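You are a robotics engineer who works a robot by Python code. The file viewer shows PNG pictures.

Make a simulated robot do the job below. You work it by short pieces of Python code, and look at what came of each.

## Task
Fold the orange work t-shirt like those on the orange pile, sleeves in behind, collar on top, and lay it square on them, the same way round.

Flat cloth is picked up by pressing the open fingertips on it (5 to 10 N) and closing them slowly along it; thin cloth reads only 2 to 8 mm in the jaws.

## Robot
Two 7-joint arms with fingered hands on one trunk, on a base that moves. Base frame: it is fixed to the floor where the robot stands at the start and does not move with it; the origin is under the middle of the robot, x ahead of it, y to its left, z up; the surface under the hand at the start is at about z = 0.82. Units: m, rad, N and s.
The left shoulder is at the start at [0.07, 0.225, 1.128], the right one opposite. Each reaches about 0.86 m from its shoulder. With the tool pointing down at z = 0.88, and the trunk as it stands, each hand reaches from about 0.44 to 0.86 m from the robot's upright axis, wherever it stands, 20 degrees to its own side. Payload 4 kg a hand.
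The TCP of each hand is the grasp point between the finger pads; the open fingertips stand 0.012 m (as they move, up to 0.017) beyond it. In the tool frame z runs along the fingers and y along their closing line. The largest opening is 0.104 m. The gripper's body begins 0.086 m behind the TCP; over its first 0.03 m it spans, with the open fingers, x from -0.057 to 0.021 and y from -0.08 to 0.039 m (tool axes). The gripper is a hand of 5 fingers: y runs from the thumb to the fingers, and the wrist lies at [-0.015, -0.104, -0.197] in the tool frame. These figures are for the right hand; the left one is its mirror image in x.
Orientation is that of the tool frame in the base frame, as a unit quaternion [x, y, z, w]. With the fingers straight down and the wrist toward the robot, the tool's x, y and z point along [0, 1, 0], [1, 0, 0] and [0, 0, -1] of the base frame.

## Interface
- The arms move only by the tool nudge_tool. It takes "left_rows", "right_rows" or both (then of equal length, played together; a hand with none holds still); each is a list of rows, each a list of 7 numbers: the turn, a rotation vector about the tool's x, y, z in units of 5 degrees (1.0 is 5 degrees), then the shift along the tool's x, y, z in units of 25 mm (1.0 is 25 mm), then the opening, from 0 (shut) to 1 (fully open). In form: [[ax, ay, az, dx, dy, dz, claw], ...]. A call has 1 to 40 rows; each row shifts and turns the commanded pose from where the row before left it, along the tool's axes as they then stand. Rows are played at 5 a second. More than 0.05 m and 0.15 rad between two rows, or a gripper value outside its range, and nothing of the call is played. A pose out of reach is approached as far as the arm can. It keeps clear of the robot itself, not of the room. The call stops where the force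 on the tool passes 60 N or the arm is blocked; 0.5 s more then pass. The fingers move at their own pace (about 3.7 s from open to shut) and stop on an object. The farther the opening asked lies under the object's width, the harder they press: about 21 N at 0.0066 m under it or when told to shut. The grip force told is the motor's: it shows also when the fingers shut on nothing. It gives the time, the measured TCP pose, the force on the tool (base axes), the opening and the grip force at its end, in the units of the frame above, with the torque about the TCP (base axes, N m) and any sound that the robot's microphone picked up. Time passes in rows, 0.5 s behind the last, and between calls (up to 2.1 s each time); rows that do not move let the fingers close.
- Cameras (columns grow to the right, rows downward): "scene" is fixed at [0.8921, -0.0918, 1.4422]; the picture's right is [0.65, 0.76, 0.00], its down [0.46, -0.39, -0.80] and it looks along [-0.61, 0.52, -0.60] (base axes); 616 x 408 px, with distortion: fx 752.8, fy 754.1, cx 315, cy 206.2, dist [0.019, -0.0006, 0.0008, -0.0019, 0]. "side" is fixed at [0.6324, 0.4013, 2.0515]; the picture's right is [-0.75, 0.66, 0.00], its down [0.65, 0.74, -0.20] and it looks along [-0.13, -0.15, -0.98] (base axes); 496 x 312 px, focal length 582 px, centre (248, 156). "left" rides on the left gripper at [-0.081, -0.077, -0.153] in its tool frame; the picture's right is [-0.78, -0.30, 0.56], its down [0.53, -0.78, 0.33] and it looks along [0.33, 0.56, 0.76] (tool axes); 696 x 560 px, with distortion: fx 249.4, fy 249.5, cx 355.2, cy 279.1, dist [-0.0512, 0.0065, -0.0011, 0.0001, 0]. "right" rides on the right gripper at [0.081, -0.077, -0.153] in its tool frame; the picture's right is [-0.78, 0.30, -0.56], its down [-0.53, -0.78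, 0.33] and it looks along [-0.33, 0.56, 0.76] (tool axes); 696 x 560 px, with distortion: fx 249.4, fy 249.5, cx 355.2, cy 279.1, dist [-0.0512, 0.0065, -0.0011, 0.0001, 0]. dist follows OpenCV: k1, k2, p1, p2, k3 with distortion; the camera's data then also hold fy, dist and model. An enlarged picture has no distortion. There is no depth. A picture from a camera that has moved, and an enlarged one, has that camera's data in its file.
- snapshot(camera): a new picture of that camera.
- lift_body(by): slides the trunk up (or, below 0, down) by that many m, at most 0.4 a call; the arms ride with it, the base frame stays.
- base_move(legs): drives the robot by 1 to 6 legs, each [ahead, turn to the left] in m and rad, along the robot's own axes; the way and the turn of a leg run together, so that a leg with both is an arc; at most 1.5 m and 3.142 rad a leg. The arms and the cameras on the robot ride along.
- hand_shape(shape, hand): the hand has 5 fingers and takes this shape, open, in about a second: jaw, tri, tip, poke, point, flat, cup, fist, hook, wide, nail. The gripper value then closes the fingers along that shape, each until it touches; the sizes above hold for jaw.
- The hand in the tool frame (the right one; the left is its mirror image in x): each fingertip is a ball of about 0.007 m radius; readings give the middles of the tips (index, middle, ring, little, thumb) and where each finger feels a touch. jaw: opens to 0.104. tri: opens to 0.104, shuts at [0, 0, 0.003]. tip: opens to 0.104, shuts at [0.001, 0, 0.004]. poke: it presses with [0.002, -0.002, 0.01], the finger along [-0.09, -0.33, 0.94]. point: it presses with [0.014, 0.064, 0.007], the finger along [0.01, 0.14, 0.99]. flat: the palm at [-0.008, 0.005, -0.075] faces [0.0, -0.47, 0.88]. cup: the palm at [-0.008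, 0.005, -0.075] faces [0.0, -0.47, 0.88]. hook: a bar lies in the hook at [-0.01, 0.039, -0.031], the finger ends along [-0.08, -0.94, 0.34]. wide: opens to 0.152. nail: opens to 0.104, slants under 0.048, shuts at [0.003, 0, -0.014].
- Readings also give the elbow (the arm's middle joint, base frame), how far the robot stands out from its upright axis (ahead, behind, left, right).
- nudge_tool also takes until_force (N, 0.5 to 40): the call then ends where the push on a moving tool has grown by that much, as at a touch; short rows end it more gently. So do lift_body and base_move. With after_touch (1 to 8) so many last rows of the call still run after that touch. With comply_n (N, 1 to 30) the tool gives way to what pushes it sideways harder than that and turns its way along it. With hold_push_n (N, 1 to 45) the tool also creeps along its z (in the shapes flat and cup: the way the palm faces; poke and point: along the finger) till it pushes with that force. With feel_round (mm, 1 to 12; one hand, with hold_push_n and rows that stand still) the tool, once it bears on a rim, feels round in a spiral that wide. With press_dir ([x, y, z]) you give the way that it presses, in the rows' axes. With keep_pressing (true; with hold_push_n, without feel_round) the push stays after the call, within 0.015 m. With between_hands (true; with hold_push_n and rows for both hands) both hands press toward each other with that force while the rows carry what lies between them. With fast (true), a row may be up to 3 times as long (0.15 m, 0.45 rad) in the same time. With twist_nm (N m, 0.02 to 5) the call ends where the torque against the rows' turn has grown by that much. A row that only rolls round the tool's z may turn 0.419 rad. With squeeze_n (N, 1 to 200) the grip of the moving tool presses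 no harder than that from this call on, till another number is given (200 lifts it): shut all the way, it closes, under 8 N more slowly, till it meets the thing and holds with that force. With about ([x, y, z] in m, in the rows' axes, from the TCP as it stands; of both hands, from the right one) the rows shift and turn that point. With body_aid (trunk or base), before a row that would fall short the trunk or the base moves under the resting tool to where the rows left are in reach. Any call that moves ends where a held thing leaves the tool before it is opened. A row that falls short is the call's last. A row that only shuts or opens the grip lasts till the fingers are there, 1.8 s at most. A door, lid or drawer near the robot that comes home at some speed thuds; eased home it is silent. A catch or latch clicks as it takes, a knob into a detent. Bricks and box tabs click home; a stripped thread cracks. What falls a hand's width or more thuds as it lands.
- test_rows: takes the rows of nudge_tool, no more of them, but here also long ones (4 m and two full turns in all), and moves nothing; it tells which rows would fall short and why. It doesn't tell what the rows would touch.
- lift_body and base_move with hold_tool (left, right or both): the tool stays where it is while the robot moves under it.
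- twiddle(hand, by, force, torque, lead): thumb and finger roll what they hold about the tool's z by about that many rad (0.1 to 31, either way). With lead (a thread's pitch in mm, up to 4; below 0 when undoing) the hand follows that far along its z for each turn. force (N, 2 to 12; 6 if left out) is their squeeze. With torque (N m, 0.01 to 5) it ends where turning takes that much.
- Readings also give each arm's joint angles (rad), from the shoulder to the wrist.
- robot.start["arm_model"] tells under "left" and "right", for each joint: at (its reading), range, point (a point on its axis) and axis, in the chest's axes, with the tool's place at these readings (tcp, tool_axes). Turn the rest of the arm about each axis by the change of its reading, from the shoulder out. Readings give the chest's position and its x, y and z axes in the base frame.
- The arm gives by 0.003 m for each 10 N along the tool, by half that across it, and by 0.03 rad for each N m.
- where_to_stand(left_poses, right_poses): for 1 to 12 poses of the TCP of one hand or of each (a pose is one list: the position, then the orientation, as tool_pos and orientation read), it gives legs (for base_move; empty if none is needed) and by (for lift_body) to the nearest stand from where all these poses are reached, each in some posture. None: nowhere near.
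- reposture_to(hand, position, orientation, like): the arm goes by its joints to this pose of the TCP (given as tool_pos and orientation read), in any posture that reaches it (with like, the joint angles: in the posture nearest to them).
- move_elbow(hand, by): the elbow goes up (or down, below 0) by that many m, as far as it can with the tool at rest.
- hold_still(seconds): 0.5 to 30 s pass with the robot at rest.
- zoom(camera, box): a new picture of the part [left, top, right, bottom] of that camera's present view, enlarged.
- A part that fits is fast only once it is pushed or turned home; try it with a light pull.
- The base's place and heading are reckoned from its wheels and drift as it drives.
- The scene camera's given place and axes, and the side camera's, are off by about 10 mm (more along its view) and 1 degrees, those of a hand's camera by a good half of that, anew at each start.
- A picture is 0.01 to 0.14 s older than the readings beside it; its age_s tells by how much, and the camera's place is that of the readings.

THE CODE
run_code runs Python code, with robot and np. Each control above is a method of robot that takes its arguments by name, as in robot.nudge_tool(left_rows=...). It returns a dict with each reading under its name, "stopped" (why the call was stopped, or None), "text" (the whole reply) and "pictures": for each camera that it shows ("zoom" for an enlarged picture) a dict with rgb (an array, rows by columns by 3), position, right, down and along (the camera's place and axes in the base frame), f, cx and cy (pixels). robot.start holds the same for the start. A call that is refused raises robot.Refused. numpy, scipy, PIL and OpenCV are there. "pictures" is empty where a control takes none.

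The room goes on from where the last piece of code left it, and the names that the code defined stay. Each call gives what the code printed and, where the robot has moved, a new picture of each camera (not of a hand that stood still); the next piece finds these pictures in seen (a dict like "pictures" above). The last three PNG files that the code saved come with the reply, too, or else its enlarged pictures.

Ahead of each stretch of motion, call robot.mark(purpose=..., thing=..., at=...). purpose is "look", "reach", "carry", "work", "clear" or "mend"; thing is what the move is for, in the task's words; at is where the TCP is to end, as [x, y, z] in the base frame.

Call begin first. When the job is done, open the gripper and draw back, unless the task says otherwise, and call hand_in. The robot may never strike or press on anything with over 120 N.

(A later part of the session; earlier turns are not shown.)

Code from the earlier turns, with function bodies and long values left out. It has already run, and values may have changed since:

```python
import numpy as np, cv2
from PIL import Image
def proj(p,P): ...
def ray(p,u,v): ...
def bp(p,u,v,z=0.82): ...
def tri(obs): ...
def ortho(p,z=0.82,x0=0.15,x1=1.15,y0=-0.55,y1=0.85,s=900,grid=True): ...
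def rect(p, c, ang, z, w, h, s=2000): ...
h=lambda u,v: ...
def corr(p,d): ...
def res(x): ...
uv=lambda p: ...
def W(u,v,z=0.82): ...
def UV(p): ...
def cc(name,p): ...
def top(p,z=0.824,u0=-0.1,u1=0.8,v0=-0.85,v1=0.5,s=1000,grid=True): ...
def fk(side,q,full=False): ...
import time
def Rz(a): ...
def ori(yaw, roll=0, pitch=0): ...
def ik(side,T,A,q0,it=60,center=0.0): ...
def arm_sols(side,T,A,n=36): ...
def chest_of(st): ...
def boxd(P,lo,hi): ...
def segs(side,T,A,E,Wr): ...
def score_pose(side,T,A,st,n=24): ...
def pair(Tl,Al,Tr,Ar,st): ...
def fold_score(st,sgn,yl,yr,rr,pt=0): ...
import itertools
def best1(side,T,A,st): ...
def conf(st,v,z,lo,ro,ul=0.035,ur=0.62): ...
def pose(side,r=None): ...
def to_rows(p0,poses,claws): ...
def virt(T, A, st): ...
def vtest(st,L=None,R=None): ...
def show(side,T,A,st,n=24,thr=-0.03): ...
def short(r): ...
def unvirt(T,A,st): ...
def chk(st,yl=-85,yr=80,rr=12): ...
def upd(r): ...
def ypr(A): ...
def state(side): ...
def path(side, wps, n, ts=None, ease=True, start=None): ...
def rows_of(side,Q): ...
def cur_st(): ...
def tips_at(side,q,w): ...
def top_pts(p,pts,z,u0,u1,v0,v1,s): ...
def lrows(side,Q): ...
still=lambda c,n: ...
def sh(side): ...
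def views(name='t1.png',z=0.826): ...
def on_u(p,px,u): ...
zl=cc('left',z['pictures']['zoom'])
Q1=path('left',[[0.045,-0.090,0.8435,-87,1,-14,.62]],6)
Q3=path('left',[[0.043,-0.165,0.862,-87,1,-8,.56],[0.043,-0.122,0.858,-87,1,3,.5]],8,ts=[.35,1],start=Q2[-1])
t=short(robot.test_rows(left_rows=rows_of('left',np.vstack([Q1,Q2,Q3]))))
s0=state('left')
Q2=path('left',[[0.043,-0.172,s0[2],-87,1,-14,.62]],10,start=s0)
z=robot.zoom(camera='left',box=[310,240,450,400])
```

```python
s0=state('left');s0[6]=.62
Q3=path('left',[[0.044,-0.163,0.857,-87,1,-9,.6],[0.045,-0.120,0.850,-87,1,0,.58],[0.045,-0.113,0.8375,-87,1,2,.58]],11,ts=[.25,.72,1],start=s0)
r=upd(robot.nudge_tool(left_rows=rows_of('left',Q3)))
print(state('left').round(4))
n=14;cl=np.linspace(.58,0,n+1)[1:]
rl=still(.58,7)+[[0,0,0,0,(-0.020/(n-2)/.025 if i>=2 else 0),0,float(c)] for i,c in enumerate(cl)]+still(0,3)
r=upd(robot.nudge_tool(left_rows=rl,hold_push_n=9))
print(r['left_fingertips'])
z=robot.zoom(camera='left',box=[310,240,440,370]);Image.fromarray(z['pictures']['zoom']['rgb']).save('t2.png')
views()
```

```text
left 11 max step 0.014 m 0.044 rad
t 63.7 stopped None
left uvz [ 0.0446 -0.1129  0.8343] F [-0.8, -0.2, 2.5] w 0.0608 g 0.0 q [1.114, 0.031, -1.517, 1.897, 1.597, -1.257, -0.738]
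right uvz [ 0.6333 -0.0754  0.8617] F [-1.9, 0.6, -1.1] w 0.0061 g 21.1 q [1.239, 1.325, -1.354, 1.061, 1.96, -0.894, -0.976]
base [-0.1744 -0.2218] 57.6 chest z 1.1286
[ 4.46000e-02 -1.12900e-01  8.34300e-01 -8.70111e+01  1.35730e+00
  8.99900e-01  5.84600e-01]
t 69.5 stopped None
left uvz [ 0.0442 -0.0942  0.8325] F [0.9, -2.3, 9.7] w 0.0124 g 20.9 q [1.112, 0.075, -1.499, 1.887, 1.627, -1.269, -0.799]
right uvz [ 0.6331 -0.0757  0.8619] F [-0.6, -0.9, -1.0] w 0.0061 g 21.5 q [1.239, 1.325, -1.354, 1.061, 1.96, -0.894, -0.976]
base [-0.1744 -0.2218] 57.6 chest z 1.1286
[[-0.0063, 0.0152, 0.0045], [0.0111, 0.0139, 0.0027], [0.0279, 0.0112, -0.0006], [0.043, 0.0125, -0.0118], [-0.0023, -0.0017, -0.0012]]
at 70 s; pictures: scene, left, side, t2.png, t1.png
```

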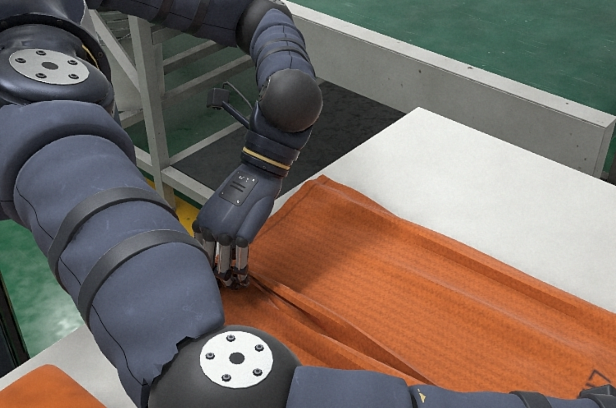

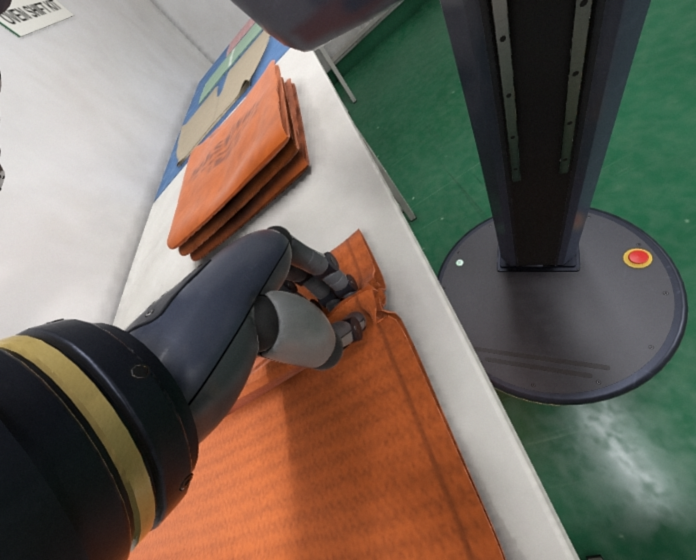

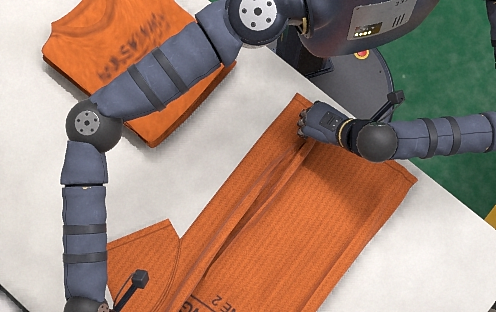

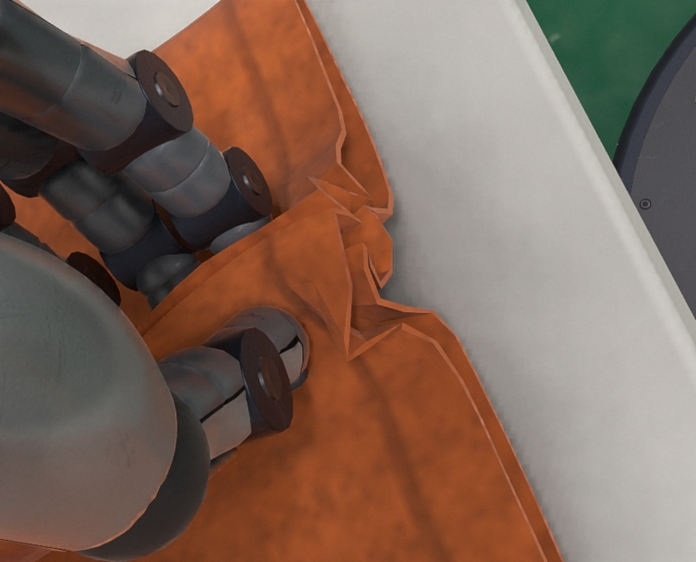

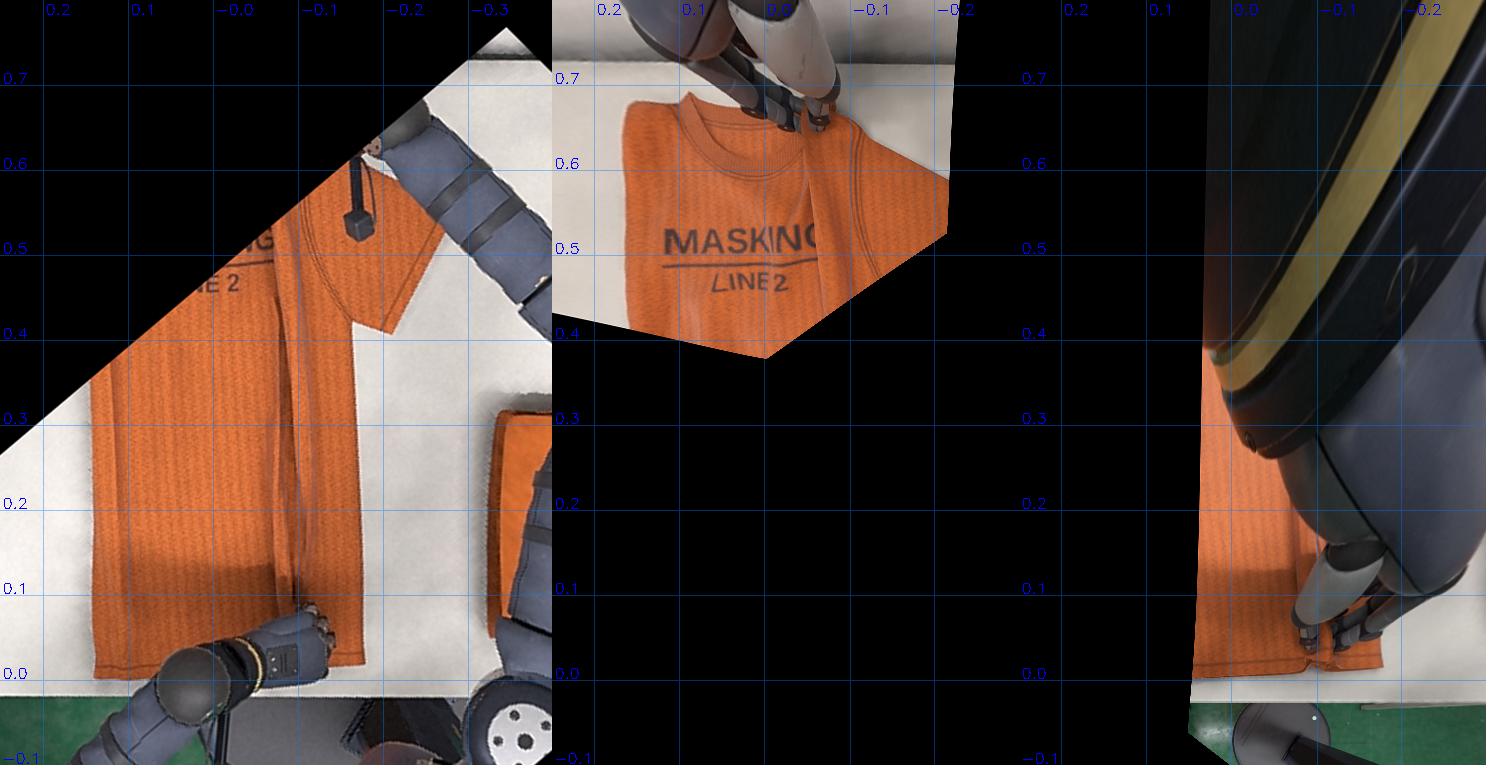

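```python
robot.mark(purpose='work',thing='orange work t-shirt, fold right side and sleeve behind',at=[float(x) for x in W(0.043,0.118,1.055)])
QL=path('left',[[0.044,-0.074,0.874,-87,1,1,0],[0.043,0.118,1.058,-82,2,0,0]],22,ts=[.18,1],start=sh('left'))
QR=path('right',[[0.633,-0.064,0.878,85,10,0,0],[0.634,0.126,1.066,79,12,4,0]],22,ts=[.18,1],start=sh('right'))
rl,rr=rows_of('left',QL),rows_of('right',QR)
t=short(robot.test_rows(left_rows=rl,right_rows=rr));print(t)
if 'every row' in t: r=upd(robot.nudge_tool(left_rows=rl,right_rows=rr))
```

```text
left 22 max step 0.019 m 0.008 rad
right 22 max step 0.021 m 0.010 rad
every row is in reach
t 74.4 stopped None
left uvz [0.0429 0.1189 1.0548] F [1.5, -0.9, -0.9] w 0.0117 g 20.9 q [1.492, 0.274, -1.073, 1.559, 2.096, -1.768, -0.976]
right uvz [0.6345 0.1269 1.0653] F [-1.4, 0.9, -2.3] w 0.0061 g 21.6 q [1.737, 0.75, -1.349, 0.546, 1.587, -1.147, -0.668]
base [-0.1744 -0.2218] 57.6 chest z 1.1279
at 74 s; pictures: scene, right, left, side
```

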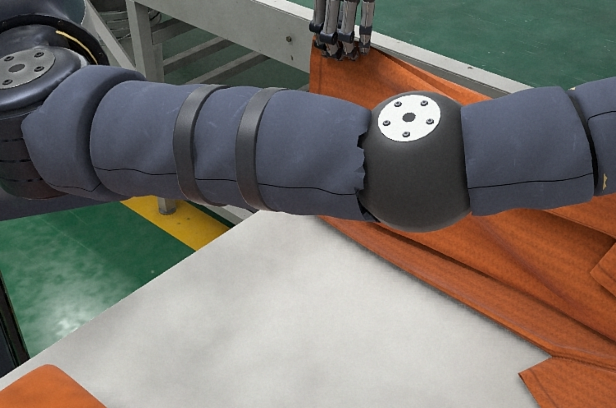

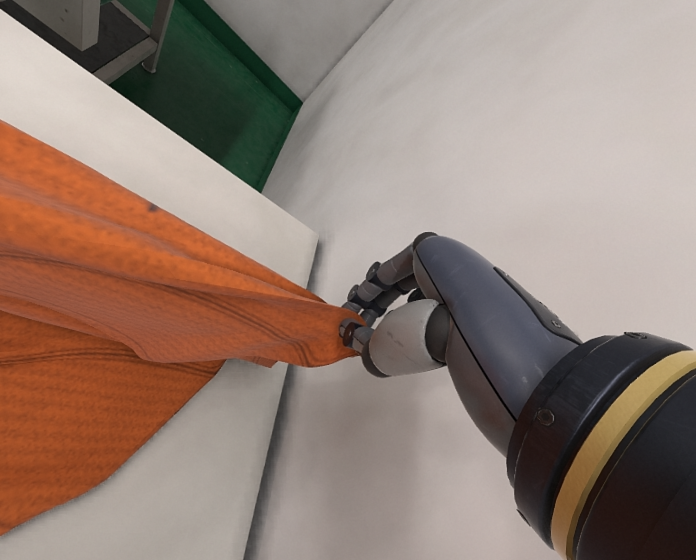

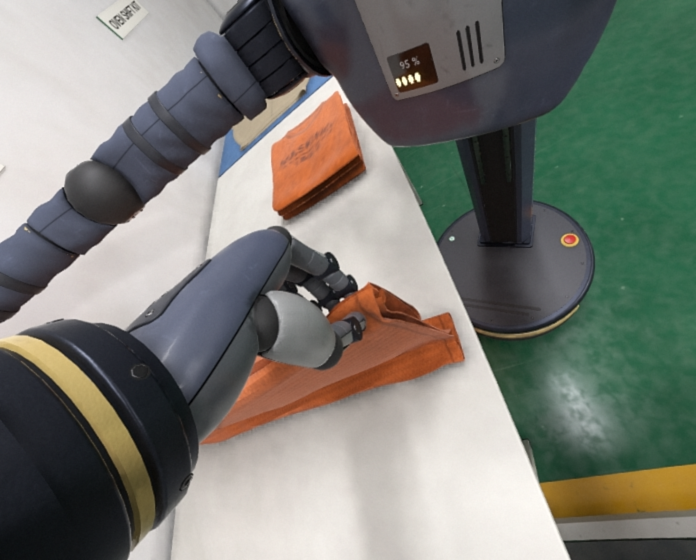

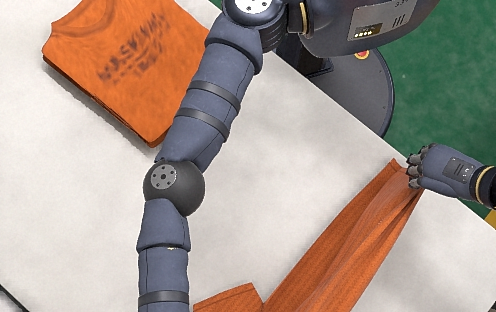

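```python
z=robot.zoom(camera='scene',box=[400,200,616,408]);zc=cc('scene',z['pictures']['zoom']);Image.fromarray(zc['rgb']).resize((1232,816),Image.LANCZOS).save('t2.png')
z=robot.zoom(camera='right',box=[0,220,380,540]);zr=cc('right',z['pictures']['zoom']);Image.fromarray(zr['rgb']).save('t3.png')
views()
rc=cc('right',seen['right'])
for z_ in(0.83,0.85,0.87,0.9):print(z_,UV(bp(rc,146,360,z_)).round(3),UV(bp(cc('scene',seen['scene']),590,272,z_)).round(3))
```

```text
0.83 [0.549 0.096 0.83 ] [0.373 0.202 0.83 ]
0.85 [0.547 0.094 0.85 ] [0.38  0.178 0.85 ]
0.87 [0.545 0.093 0.87 ] [0.386 0.153 0.87 ]
0.9 [0.542 0.091 0.9  ] [0.396 0.117 0.9  ]
at 76 s; pictures: t2.png, t3.png, t1.png
```

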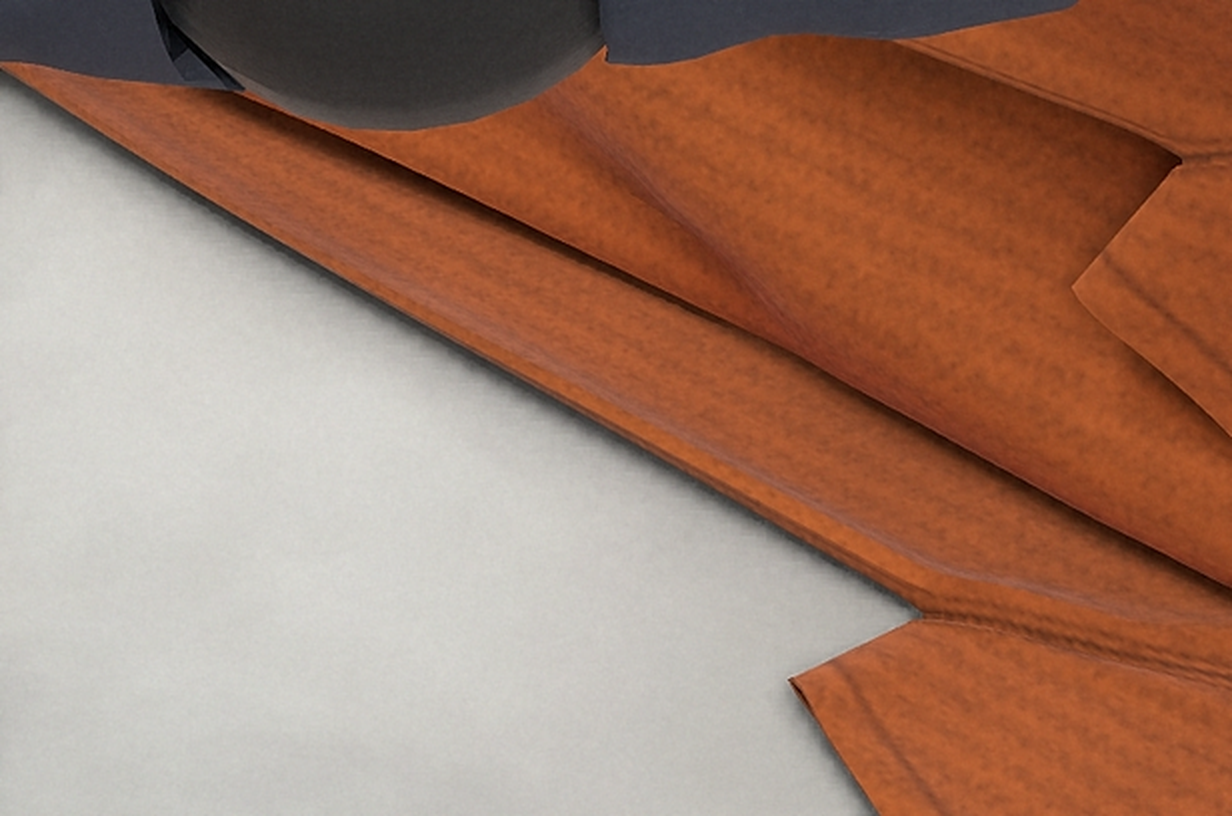

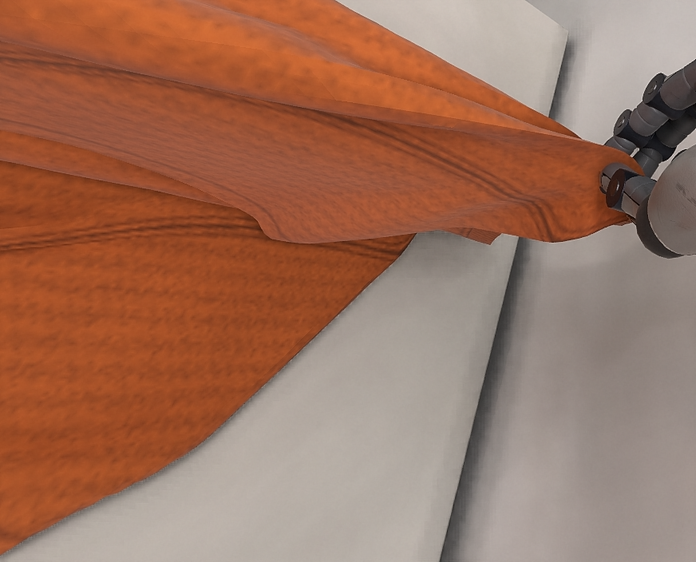

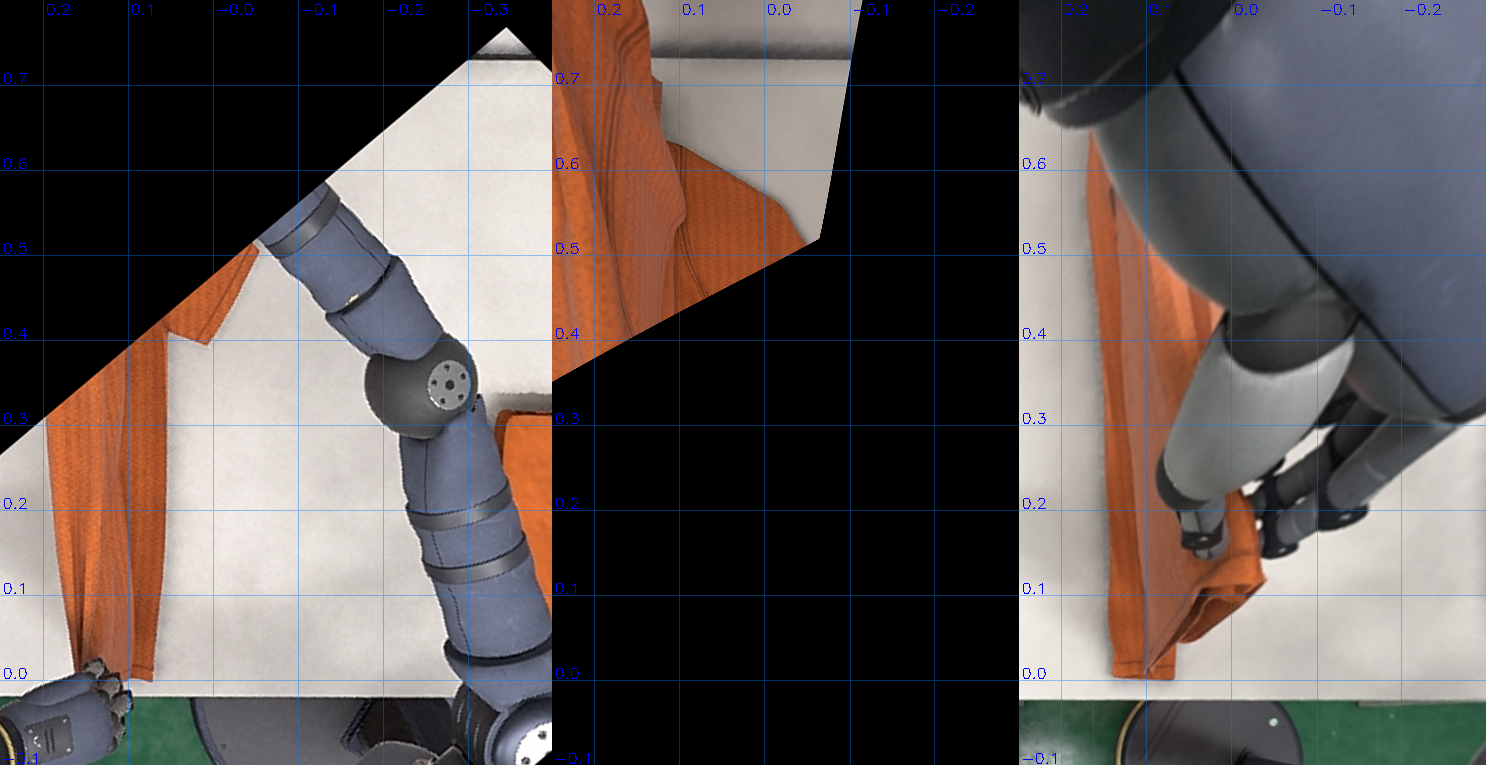

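```python
robot.mark(purpose='work',thing='orange work t-shirt, fold right side and sleeve behind',at=[float(x) for x in W(0.043,-0.102,0.841)])
QL=path('left',[[0.043,0.112,1.036,-82,2,0,0],[0.043,-0.083,0.857,-87,2,0,0],[0.043,-0.102,0.841,-87,2,0,0]],28,ts=[.075,.9,1],start=sh('left'))
QR=path('right',[[0.634,0.119,1.045,79,12,4,0],[0.634,-0.077,0.858,85,10,0,0],[0.634,-0.097,0.843,85,10,0,0]],28,ts=[.075,.9,1],start=sh('right'))
rl,rr=rows_of('left',QL),rows_of('right',QR)
t=short(robot.test_rows(left_rows=rl,right_rows=rr));print(t)
if 'every row' in t: r=upd(robot.nudge_tool(left_rows=rl,right_rows=rr))
z=robot.zoom(camera='left',box=[310,240,440,370]);Image.fromarray(z['pictures']['zoom']['rgb']).save('t2.png')
views()
```

```text
left 28 max step 0.017 m 0.007 rad
right 28 max step 0.017 m 0.010 rad
every row is in reach
t 81.7 stopped None
left uvz [ 0.0425 -0.1023  0.8409] F [0.6, 1.2, 1.5] w 0.0117 g 20.8 q [1.121, 0.045, -1.494, 1.901, 1.611, -1.292, -0.735]
right uvz [ 0.6342 -0.0963  0.8433] F [-2.6, -0.2, -0.1] w 0.0061 g 21.6 q [1.117, 1.36, -1.285, 1.063, 2.023, -0.853, -1.047]
base [-0.1744 -0.2218] 57.6 chest z 1.1296
at 82 s; pictures: scene, right, left, side, t2.png, t1.png
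```

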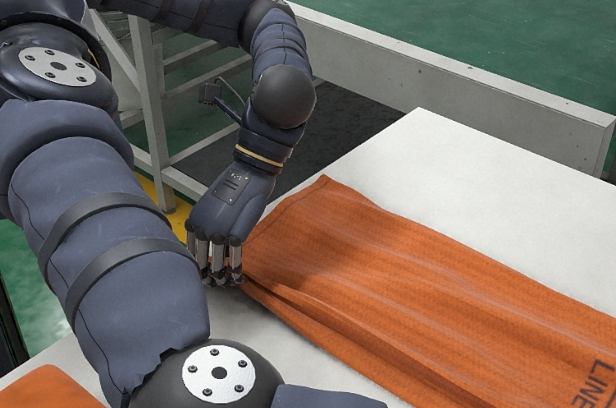

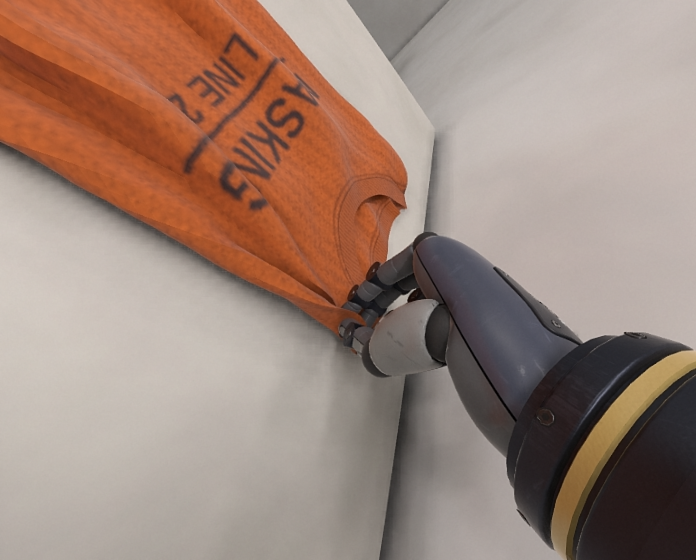

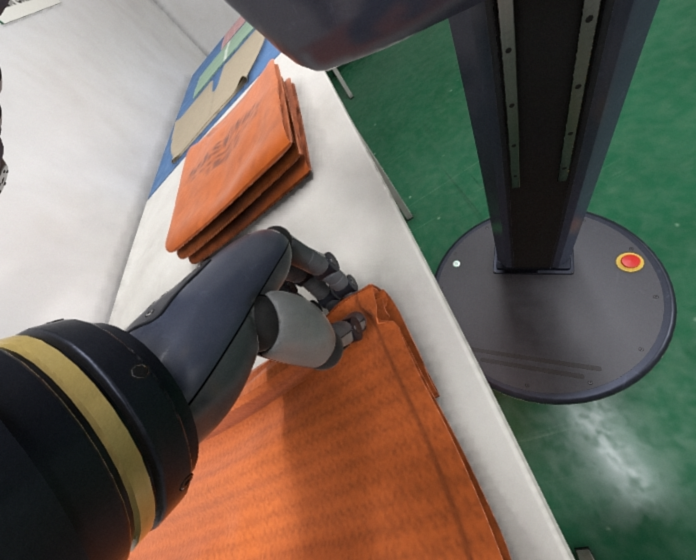

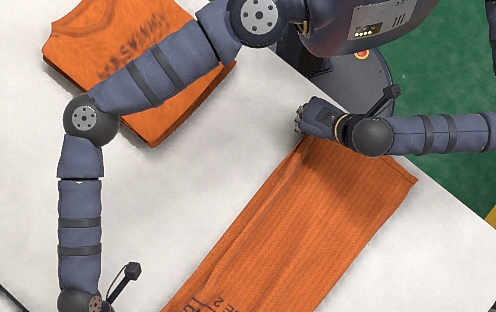

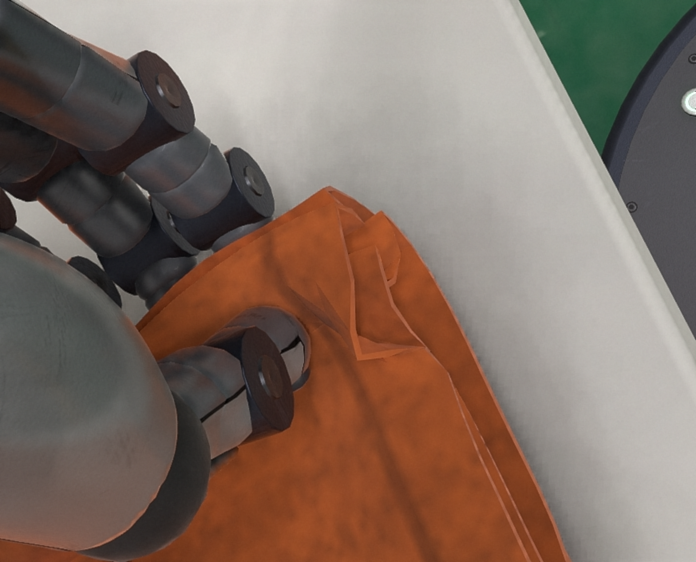

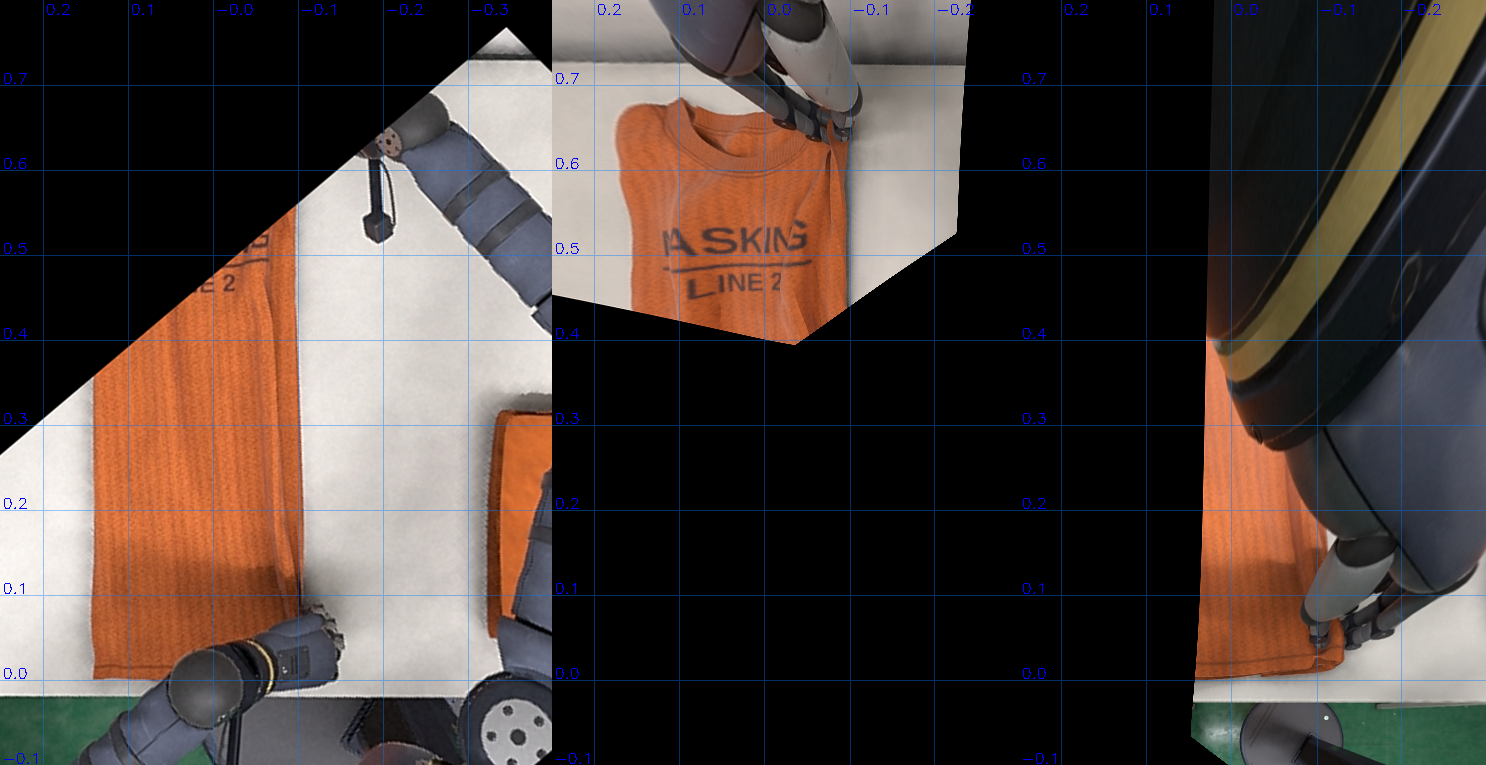

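```python
QL=path('left',[[0.041,-0.120,0.840,-87,2,-15,0]],8,start=sh('left'))
QR=path('right',[[0.635,-0.124,0.841,85,10,22,0]],8,start=sh('right'))
rl,rr=rows_of('left',QL),rows_of('right',QR)
t=short(robot.test_rows(left_rows=rl,right_rows=rr));print(t)
if 'every row' in t: r=upd(robot.nudge_tool(left_rows=rl,right_rows=rr))
views()
```

```text
left 8 max step 0.003 m 0.043 rad
right 8 max step 0.004 m 0.061 rad
every row is in reach
t 83.8 stopped None
left uvz [ 0.0413 -0.1201  0.8398] F [0.6, 0.7, 0.5] w 0.0113 g 20.8 q [1.232, -0.131, -1.592, 1.915, 1.47, -1.382, -0.492]
right uvz [ 0.6353 -0.1239  0.8406] F [-3.1, 1.5, 0.7] w 0.0061 g 21.1 q [0.63, 1.478, -1.025, 1.063, 2.883, -0.712, -1.735]
base [-0.1744 -0.2218] 57.6 chest z 1.1296
at 84 s; pictures: scene, right, left, side, t1.png
```

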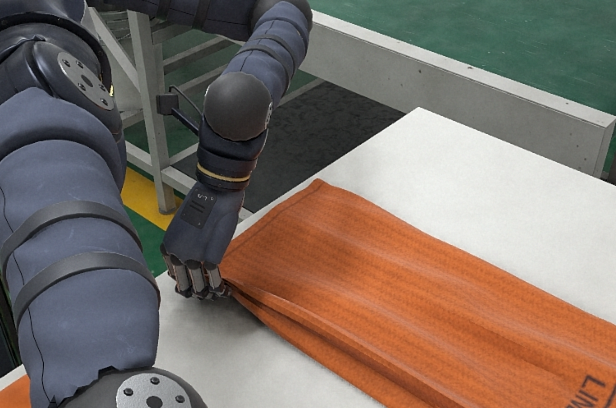

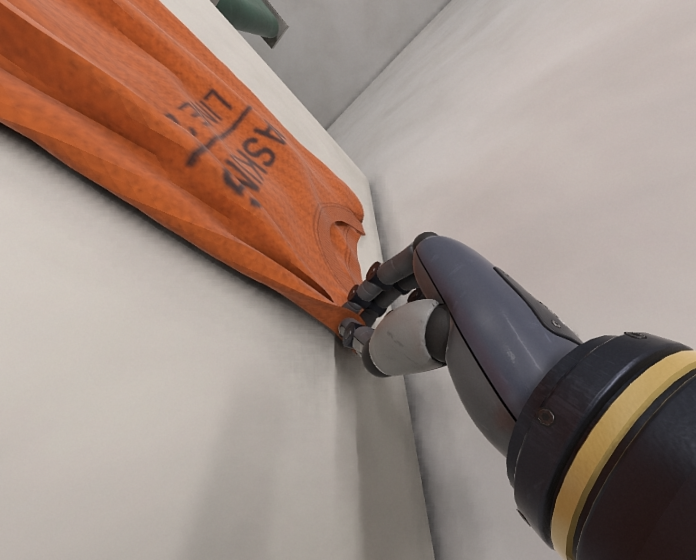

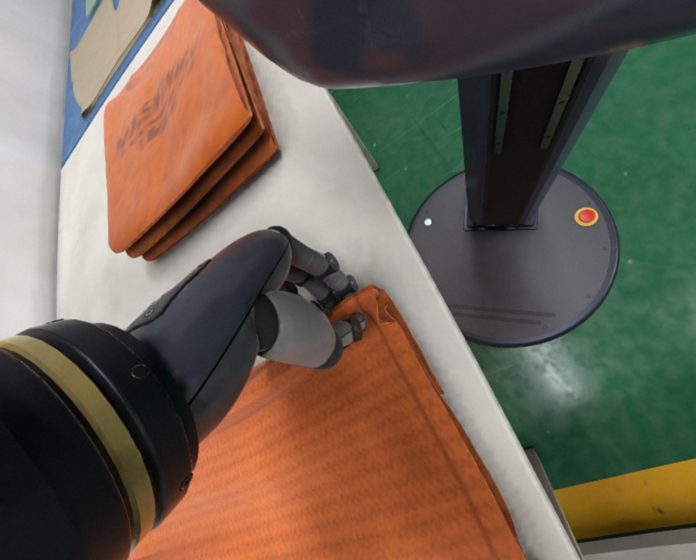

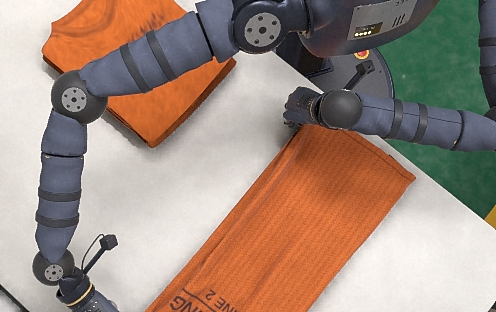

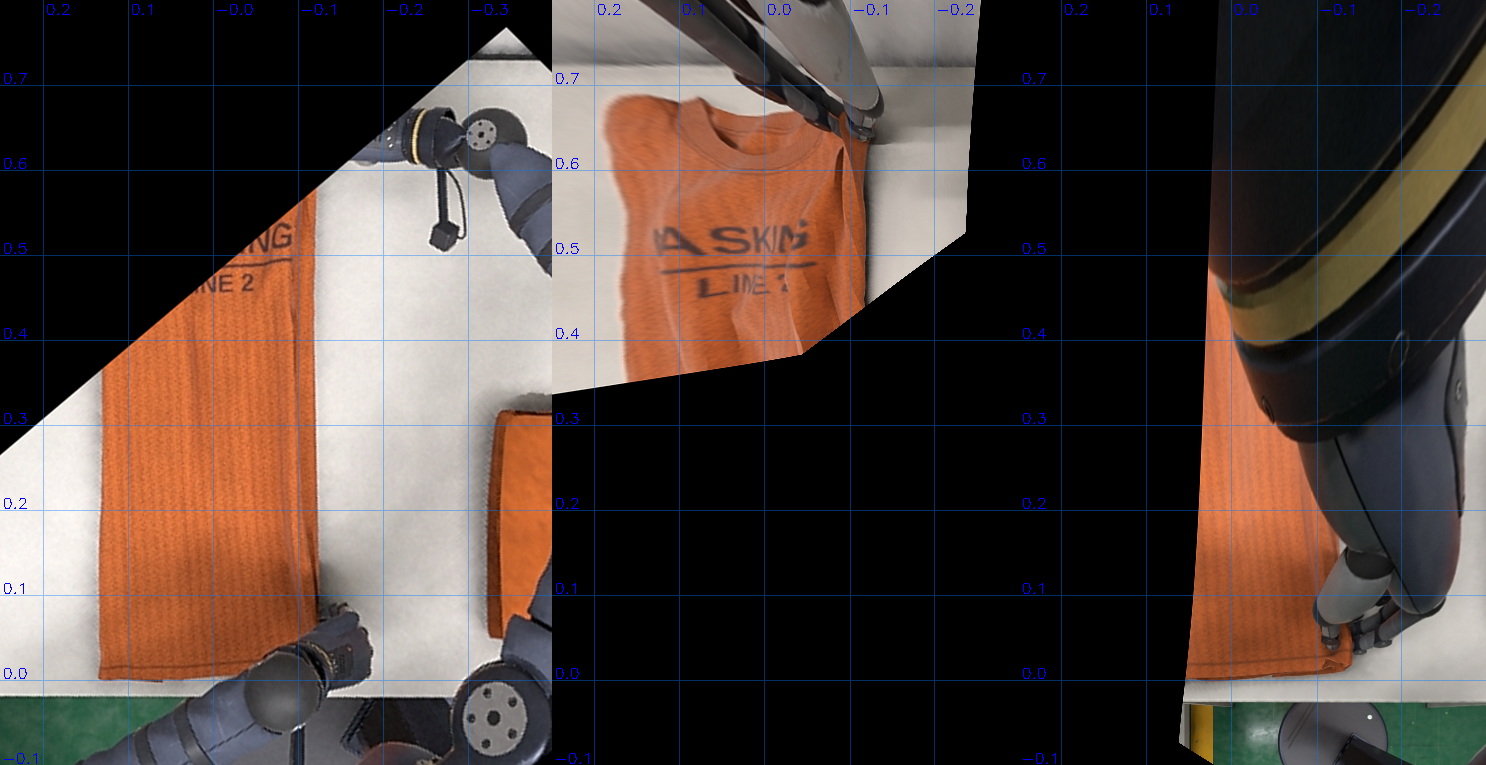

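```python
robot.mark(purpose='clear',thing='orange work t-shirt, right fold',at=[float(x) for x in W(0.045,-0.135,0.90)])
QL=path('left',[[0.041,-0.134,0.848,-87,2,-10,.5],[0.045,-0.135,0.905,-85,1,-3,.62]],13,ts=[.58,1],ease=False)
QR=path('right',[[0.635,-0.138,0.852,85,10,12,.5],[0.630,-0.138,0.905,80,8,3,.62]],13,ts=[.58,1],ease=False)
rl,rr=rows_of('left',QL),rows_of('right',QR)
t=short(robot.test_rows(left_rows=rl,right_rows=rr));print(t)
if 'every row' in t: r=upd(robot.nudge_tool(left_rows=rl,right_rows=rr))
views()
```

```text
left 13 max step 0.014 m 0.028 rad
right 13 max step 0.013 m 0.039 rad
every row is in reach
t 86.9 stopped None
left uvz [ 0.0447 -0.1358  0.905 ] F [0.9, 0.4, 0.1] w 0.0644 g 0.1 q [1.372, -0.072, -1.506, 1.96, 1.712, -1.206, -0.511]
right uvz [ 0.6297 -0.1389  0.9049] F [-1.5, 1.5, -1.0] w 0.065 g 0.1 q [0.885, 1.525, -0.951, 1.204, 2.011, -0.906, -0.925]
base [-0.1744 -0.2218] 57.6 chest z 1.129
at 87 s; pictures: scene, right, left, side, t1.png
```

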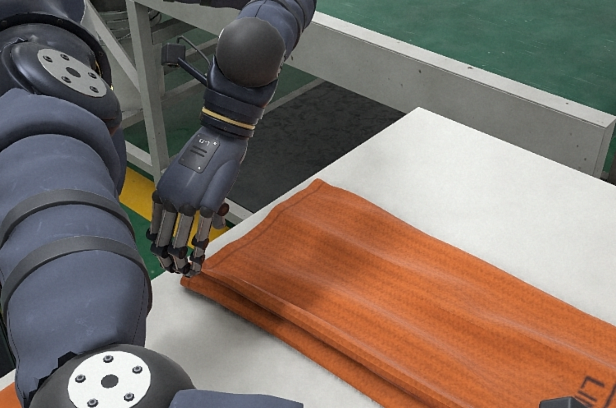

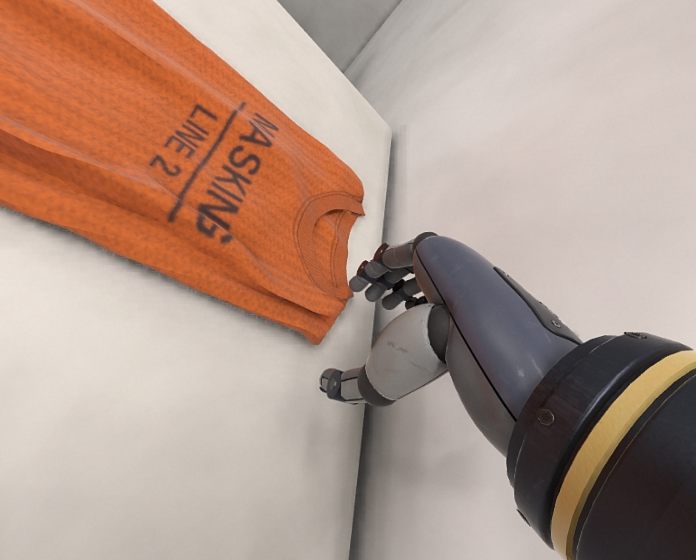

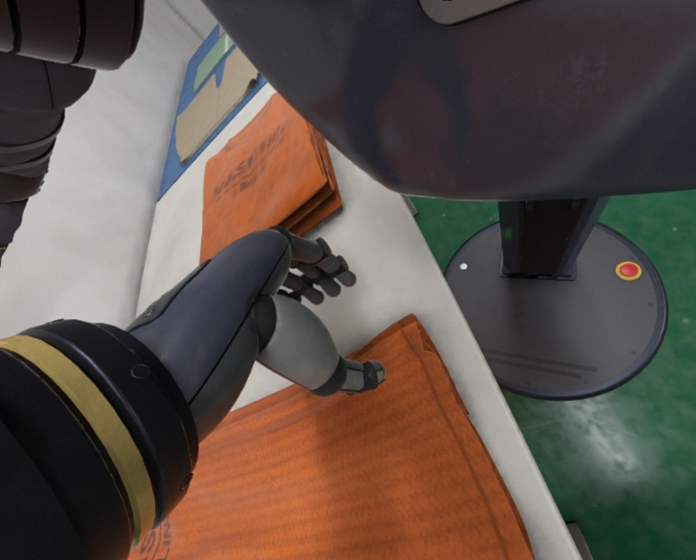

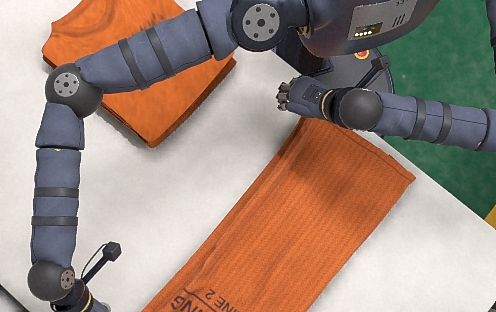

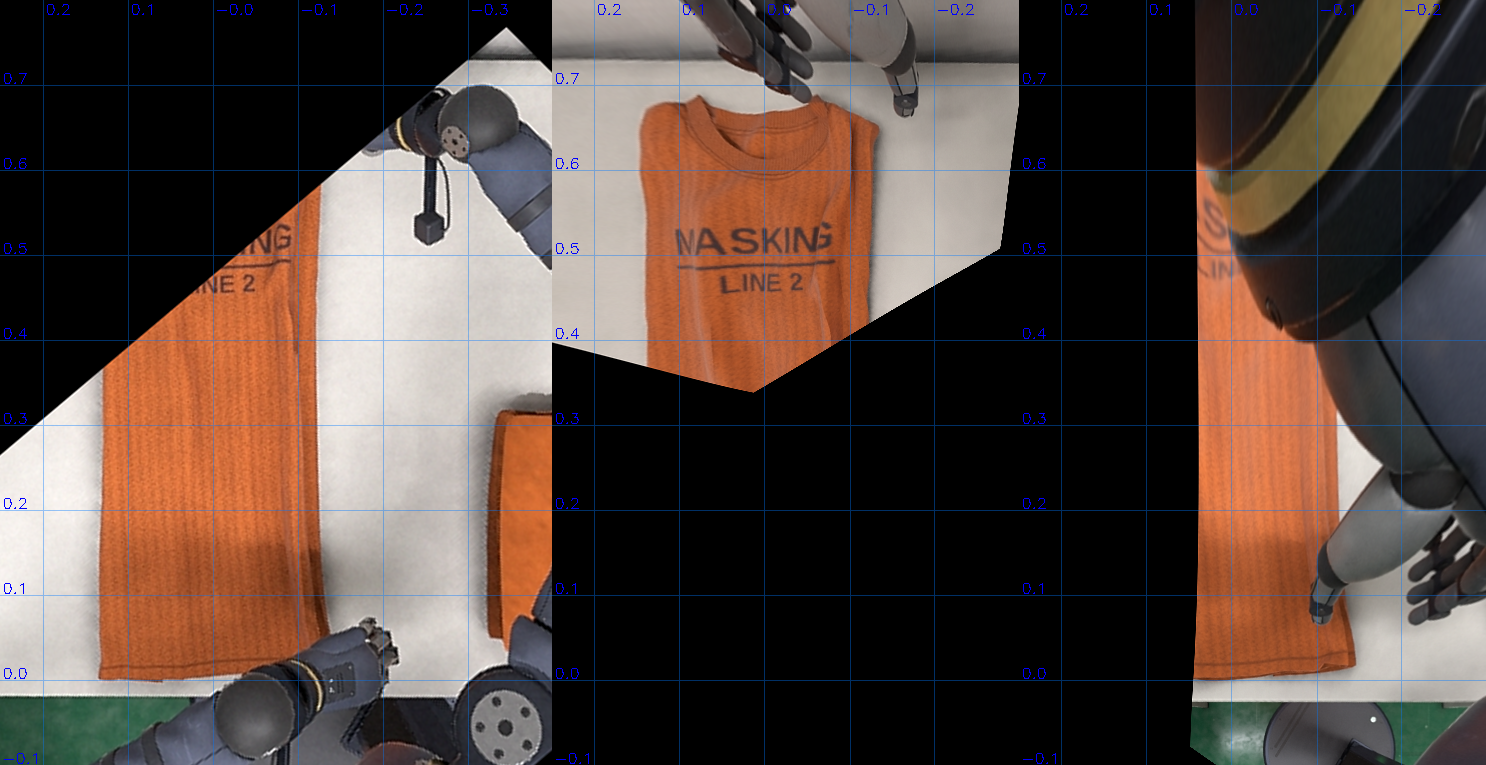

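```python
PF={k:robot.snapshot(camera=k)['pictures'][k] for k in('side','right','left','scene')}
def pair2(l,r_,st):
    a=sorted(score_pose('left',W(*l[:3]),ori(*l[3:6]),st),key=lambda s:-s[0])[:4];b=sorted(score_pose('right',W(*r_[:3]),ori(*r_[3:6]),st),key=lambda s:-s[0])[:4]
    best=-1
    for x in a:
        for y in b:
            D=np.linalg.norm(x[3][:,None]-y[3][None],axis=-1)-x[4][:,None]-y[4][None]
            best=max(best,min(x[0],y[0],D[:13].min(),D[:,:13].min()))
    return best
def place(v,z,p): return [0.283,v,z,-102,0,p],[0.077,v,z,-78,0,p]
t=time.time();R_=[]
for u,v,th,z in itertools.product((-0.18,-0.23,-0.28,-0.33),(-0.22,-0.15,-0.08,-0.01,0.06),(-25,-40,-55,-70),(1.13,1.23,1.33)):
    st=(u,v,th,z);a_=max(pair2(*place(-0.70,1.21,p),st) for p in(25,50))
    if a_<0: continue
    b_=pair2(*place(-0.35,0.895,15),st);R_.append((round(min(a_,b_),3),st,round(a_,3),round(b_,3)))
R_.sort(reverse=True)
for x in R_[:20]:print(x)
print(time.time()-t)
for th in(58,40,25,10,0):
    print(th,[round(pair2([0.332,0.107,z,-12,0,p],[0.332,-0.099,z,12,0,p],(-0.18,-0.22,th,zc_)),3) for z,p,zc_ in((0.84,0,1.13),(1.23,0,1.13),(1.23,35,1.13),(1.23,35,1.25),(0.84,0,1.25))])
```

```text
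(np.float64(0.019), (-0.18, -0.01, -55, 1.23), np.float64(0.019), np.float64(0.021))
(np.float64(0.014), (-0.18, 0.06, -70, 1.23), np.float64(0.014), np.float64(0.017))
(np.float64(0.013), (-0.18, -0.01, -55, 1.33), np.float64(0.013), np.float64(0.021))
(np.float64(0.012), (-0.18, -0.08, -40, 1.33), np.float64(0.012), np.float64(0.017))
(np.float64(0.008), (-0.18, 0.06, -70, 1.33), np.float64(0.008), np.float64(0.008))
(np.float64(0.005), (-0.18, -0.01, -70, 1.23), np.float64(0.041), np.float64(0.005))
(np.float64(0.005), (-0.18, -0.01, -70, 1.13), np.float64(0.038), np.float64(0.005))
(np.float64(0.003), (-0.18, -0.08, -55, 1.23), np.float64(0.064), np.float64(0.003))
(np.float64(0.003), (-0.23, -0.08, -55, 1.13), np.float64(0.048), np.float64(0.003))
(np.float64(0.002), (-0.18, -0.08, -55, 1.33), np.float64(0.063), np.float64(0.002))
(np.float64(0.0), (-0.18, -0.15, -25, 1.23), np.float64(0.0), np.float64(0.005))
(np.float64(-0.0), (-0.23, -0.15, -40, 1.23), np.float64(0.043), np.float64(-0.0))
(np.float64(-0.001), (-0.23, -0.01, -70, 1.13), np.float64(0.023), np.float64(-0.001))
(np.float64(-0.002), (-0.18, -0.08, -55, 1.13), np.float64(0.061), np.float64(-0.002))
(np.float64(-0.002), (-0.23, -0.08, -55, 1.23), np.float64(0.058), np.float64(-0.002))
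(np.float64(-0.003), (-0.18, -0.01, -70, 1.33), np.float64(0.04), np.float64(-0.003))
(np.float64(-0.003), (-0.28, -0.15, -40, 1.23), np.float64(0.012), np.float64(-0.003))
(np.float64(-0.004), (-0.28, -0.08, -55, 1.13), np.float64(0.003), np.float64(-0.004))
(np.float64(-0.005), (-0.23, -0.15, -40, 1.13), np.float64(0.038), np.float64(-0.005))
(np.float64(-0.006), (-0.23, -0.01, -70, 1.23), np.float64(0.027), np.float64(-0.006))
3.4174625873565674
58 [np.float64(-0.002), -1, np.float64(0.02), -1, -1]
40 [np.float64(0.044), np.float64(0.02), np.float64(0.061), np.float64(0.006), np.float64(0.034)]
25 [np.float64(0.076), np.float64(0.059), np.float64(0.065), np.float64(0.063), np.float64(0.069)]
10 [np.float64(0.048), np.float64(0.032), np.float64(0.043), np.float64(0.048), np.float64(0.041)]
0 [np.float64(0.029), np.float64(0.011), np.float64(0.027), np.float64(0.032), np.float64(0.021)]
at 87 s; pictures: none, as the robot has not moved
```

```python
def vseq(seq):
    L=[virt(W(*l[:3]),ori(*l[3:6]),st) for l,r_,st in seq];R=[virt(W(*r_[:3]),ori(*r_[3:6]),st) for l,r_,st in seq]
    return short(robot.test_rows(left_rows=to_rows(pose('left'),L,[.1]*len(L)),right_rows=to_rows(pose('right'),R,[.1]*len(R))))
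def place(v,z,p,toe=12): return [0.283,v,z,-90-toe,0,p],[0.077,v,z,-90+toe,0,p]
def trial(S1,S2,pt=35,pe=10,toe=12):
    S1u=(*S1[:3],S2[3])
    seq=[([0.332,0.107,0.87,-toe,0,0],[0.332,-0.099,0.87,toe,0,0],S1),([0.332,0.107,1.22,-toe,0,pt],[0.332,-0.099,1.22,toe,0,pt],S1u),
         (*place(-0.70,1.21,pt,toe),S2),(*place(-0.52,1.05,(pt+pe)/2,toe),S2),(*place(-0.345,0.895,pe,toe),S2)]
    return vseq(seq)
import re
S1=(-0.13,-0.17,25,1.129)
for S2 in[(-0.19,-0.03,-60,1.23),(-0.19,-0.06,-60,1.23),(-0.19,0.0,-60,1.23),(-0.22,-0.06,-55,1.23),(-0.19,-0.09,-50,1.23),(-0.19,-0.03,-60,1.13),(-0.22,-0.1,-50,1.2),(-0.25,-0.15,-40,1.2)]:
    print(S2,re.sub(r'; (another|the last|with body|no clear|it does)[^|]*','',trial(S1,S2)))
```

```text
(-0.19, -0.03, -60, 1.23) every row is in reach
(-0.19, -0.06, -60, 1.23) every row is in reach
(-0.19, 0.0, -60, 1.23) every row is in reach
(-0.22, -0.06, -55, 1.23) every row is in reach
(-0.19, -0.09, -50, 1.23) every row is in reach
(-0.19, -0.03, -60, 1.13) every row is in reach
(-0.22, -0.1, -50, 1.2) every row is in reach
(-0.25, -0.15, -40, 1.2) every row is in reach
at 87 s; pictures: scene, side
```

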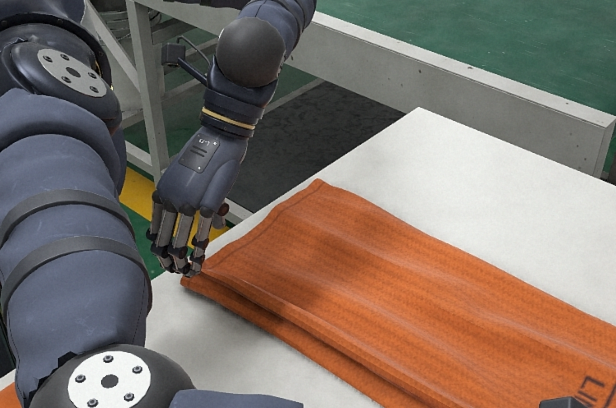

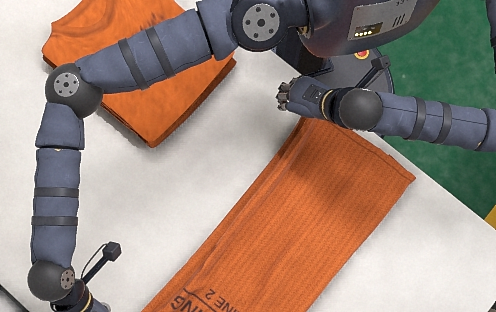

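```python
cl_=lambda s:re.sub(r'; (another|the last|with body|no clear|it does)[^|]*','',s)
S1=(-0.18,-0.221,25,1.129)
for th,d,zc_ in[(-30,0,1.2),(-45,0,1.2),(-45,0.08,1.2),(-45,0.13,1.2),(-55,0.1,1.2),(-55,0.14,1.2),(-55,0.18,1.2),(-65,0.14,1.2),(-65,0.18,1.2),(-65,0.22,1.2),(-55,0.14,1.129),(-65,0.18,1.129)]:
    S2=(-0.18-d*np.cos(np.radians(th)),-0.221-d*np.sin(np.radians(th)),th,zc_)
    print(np.round(S2,3),cl_(trial(S1,S2)))
for th in(58,45):print(th,cl_(trial((-0.18,-0.221,th,1.129),(-0.256,-0.058,-65,1.129))))
```

```text
[ -0.18   -0.221 -30.      1.2  ] right hand would fall short: row 5 (row 5: the arm would meet the robot's body; short by 0.18 m and 0.175 rad
[ -0.18   -0.221 -45.      1.2  ] right hand would fall short: row 5 (row 5: the arm would meet the robot's body; short by 0.086 m and 0.07 rad
[ -0.237  -0.164 -45.      1.2  ] every row is in reach
[ -0.272  -0.129 -45.      1.2  ] every row is in reach
[ -0.237  -0.139 -55.      1.2  ] right hand would fall short: row 5 (row 5: the arm would meet the robot's body; short by 0.01 m and 0.017 rad
[ -0.26   -0.106 -55.      1.2  ] every row is in reach
[ -0.283  -0.074 -55.      1.2  ] left hand would fall short: row 3 (row 3: the arm is stretched; short by 0.011 m and 0.0 rad
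[ -0.239  -0.094 -65.      1.2  ] right hand would fall short: row 5 (row 5: the arm would meet the robot's body; short by 0.019 m and 0.017 rad
[-2.56e-01 -5.80e-02 -6.50e+01  1.20e+00] every row is in reach
[-2.73e-01 -2.20e-02 -6.50e+01  1.20e+00] left hand would fall short: row 3 (row 3: the arm is stretched; short by 0.011 m and 0.0 rad
[ -0.26   -0.106 -55.      1.129] every row is in reach
[-2.560e-01 -5.800e-02 -6.500e+01  1.129e+00] every row is in reach
58 right hand would fall short: row 2, 3 (row 2: joint 4 at its end (1 is at the shoulder); short by 0.333 m and 0.576 rad
45 every row is in reach
at 87 s; pictures: scene, side
```

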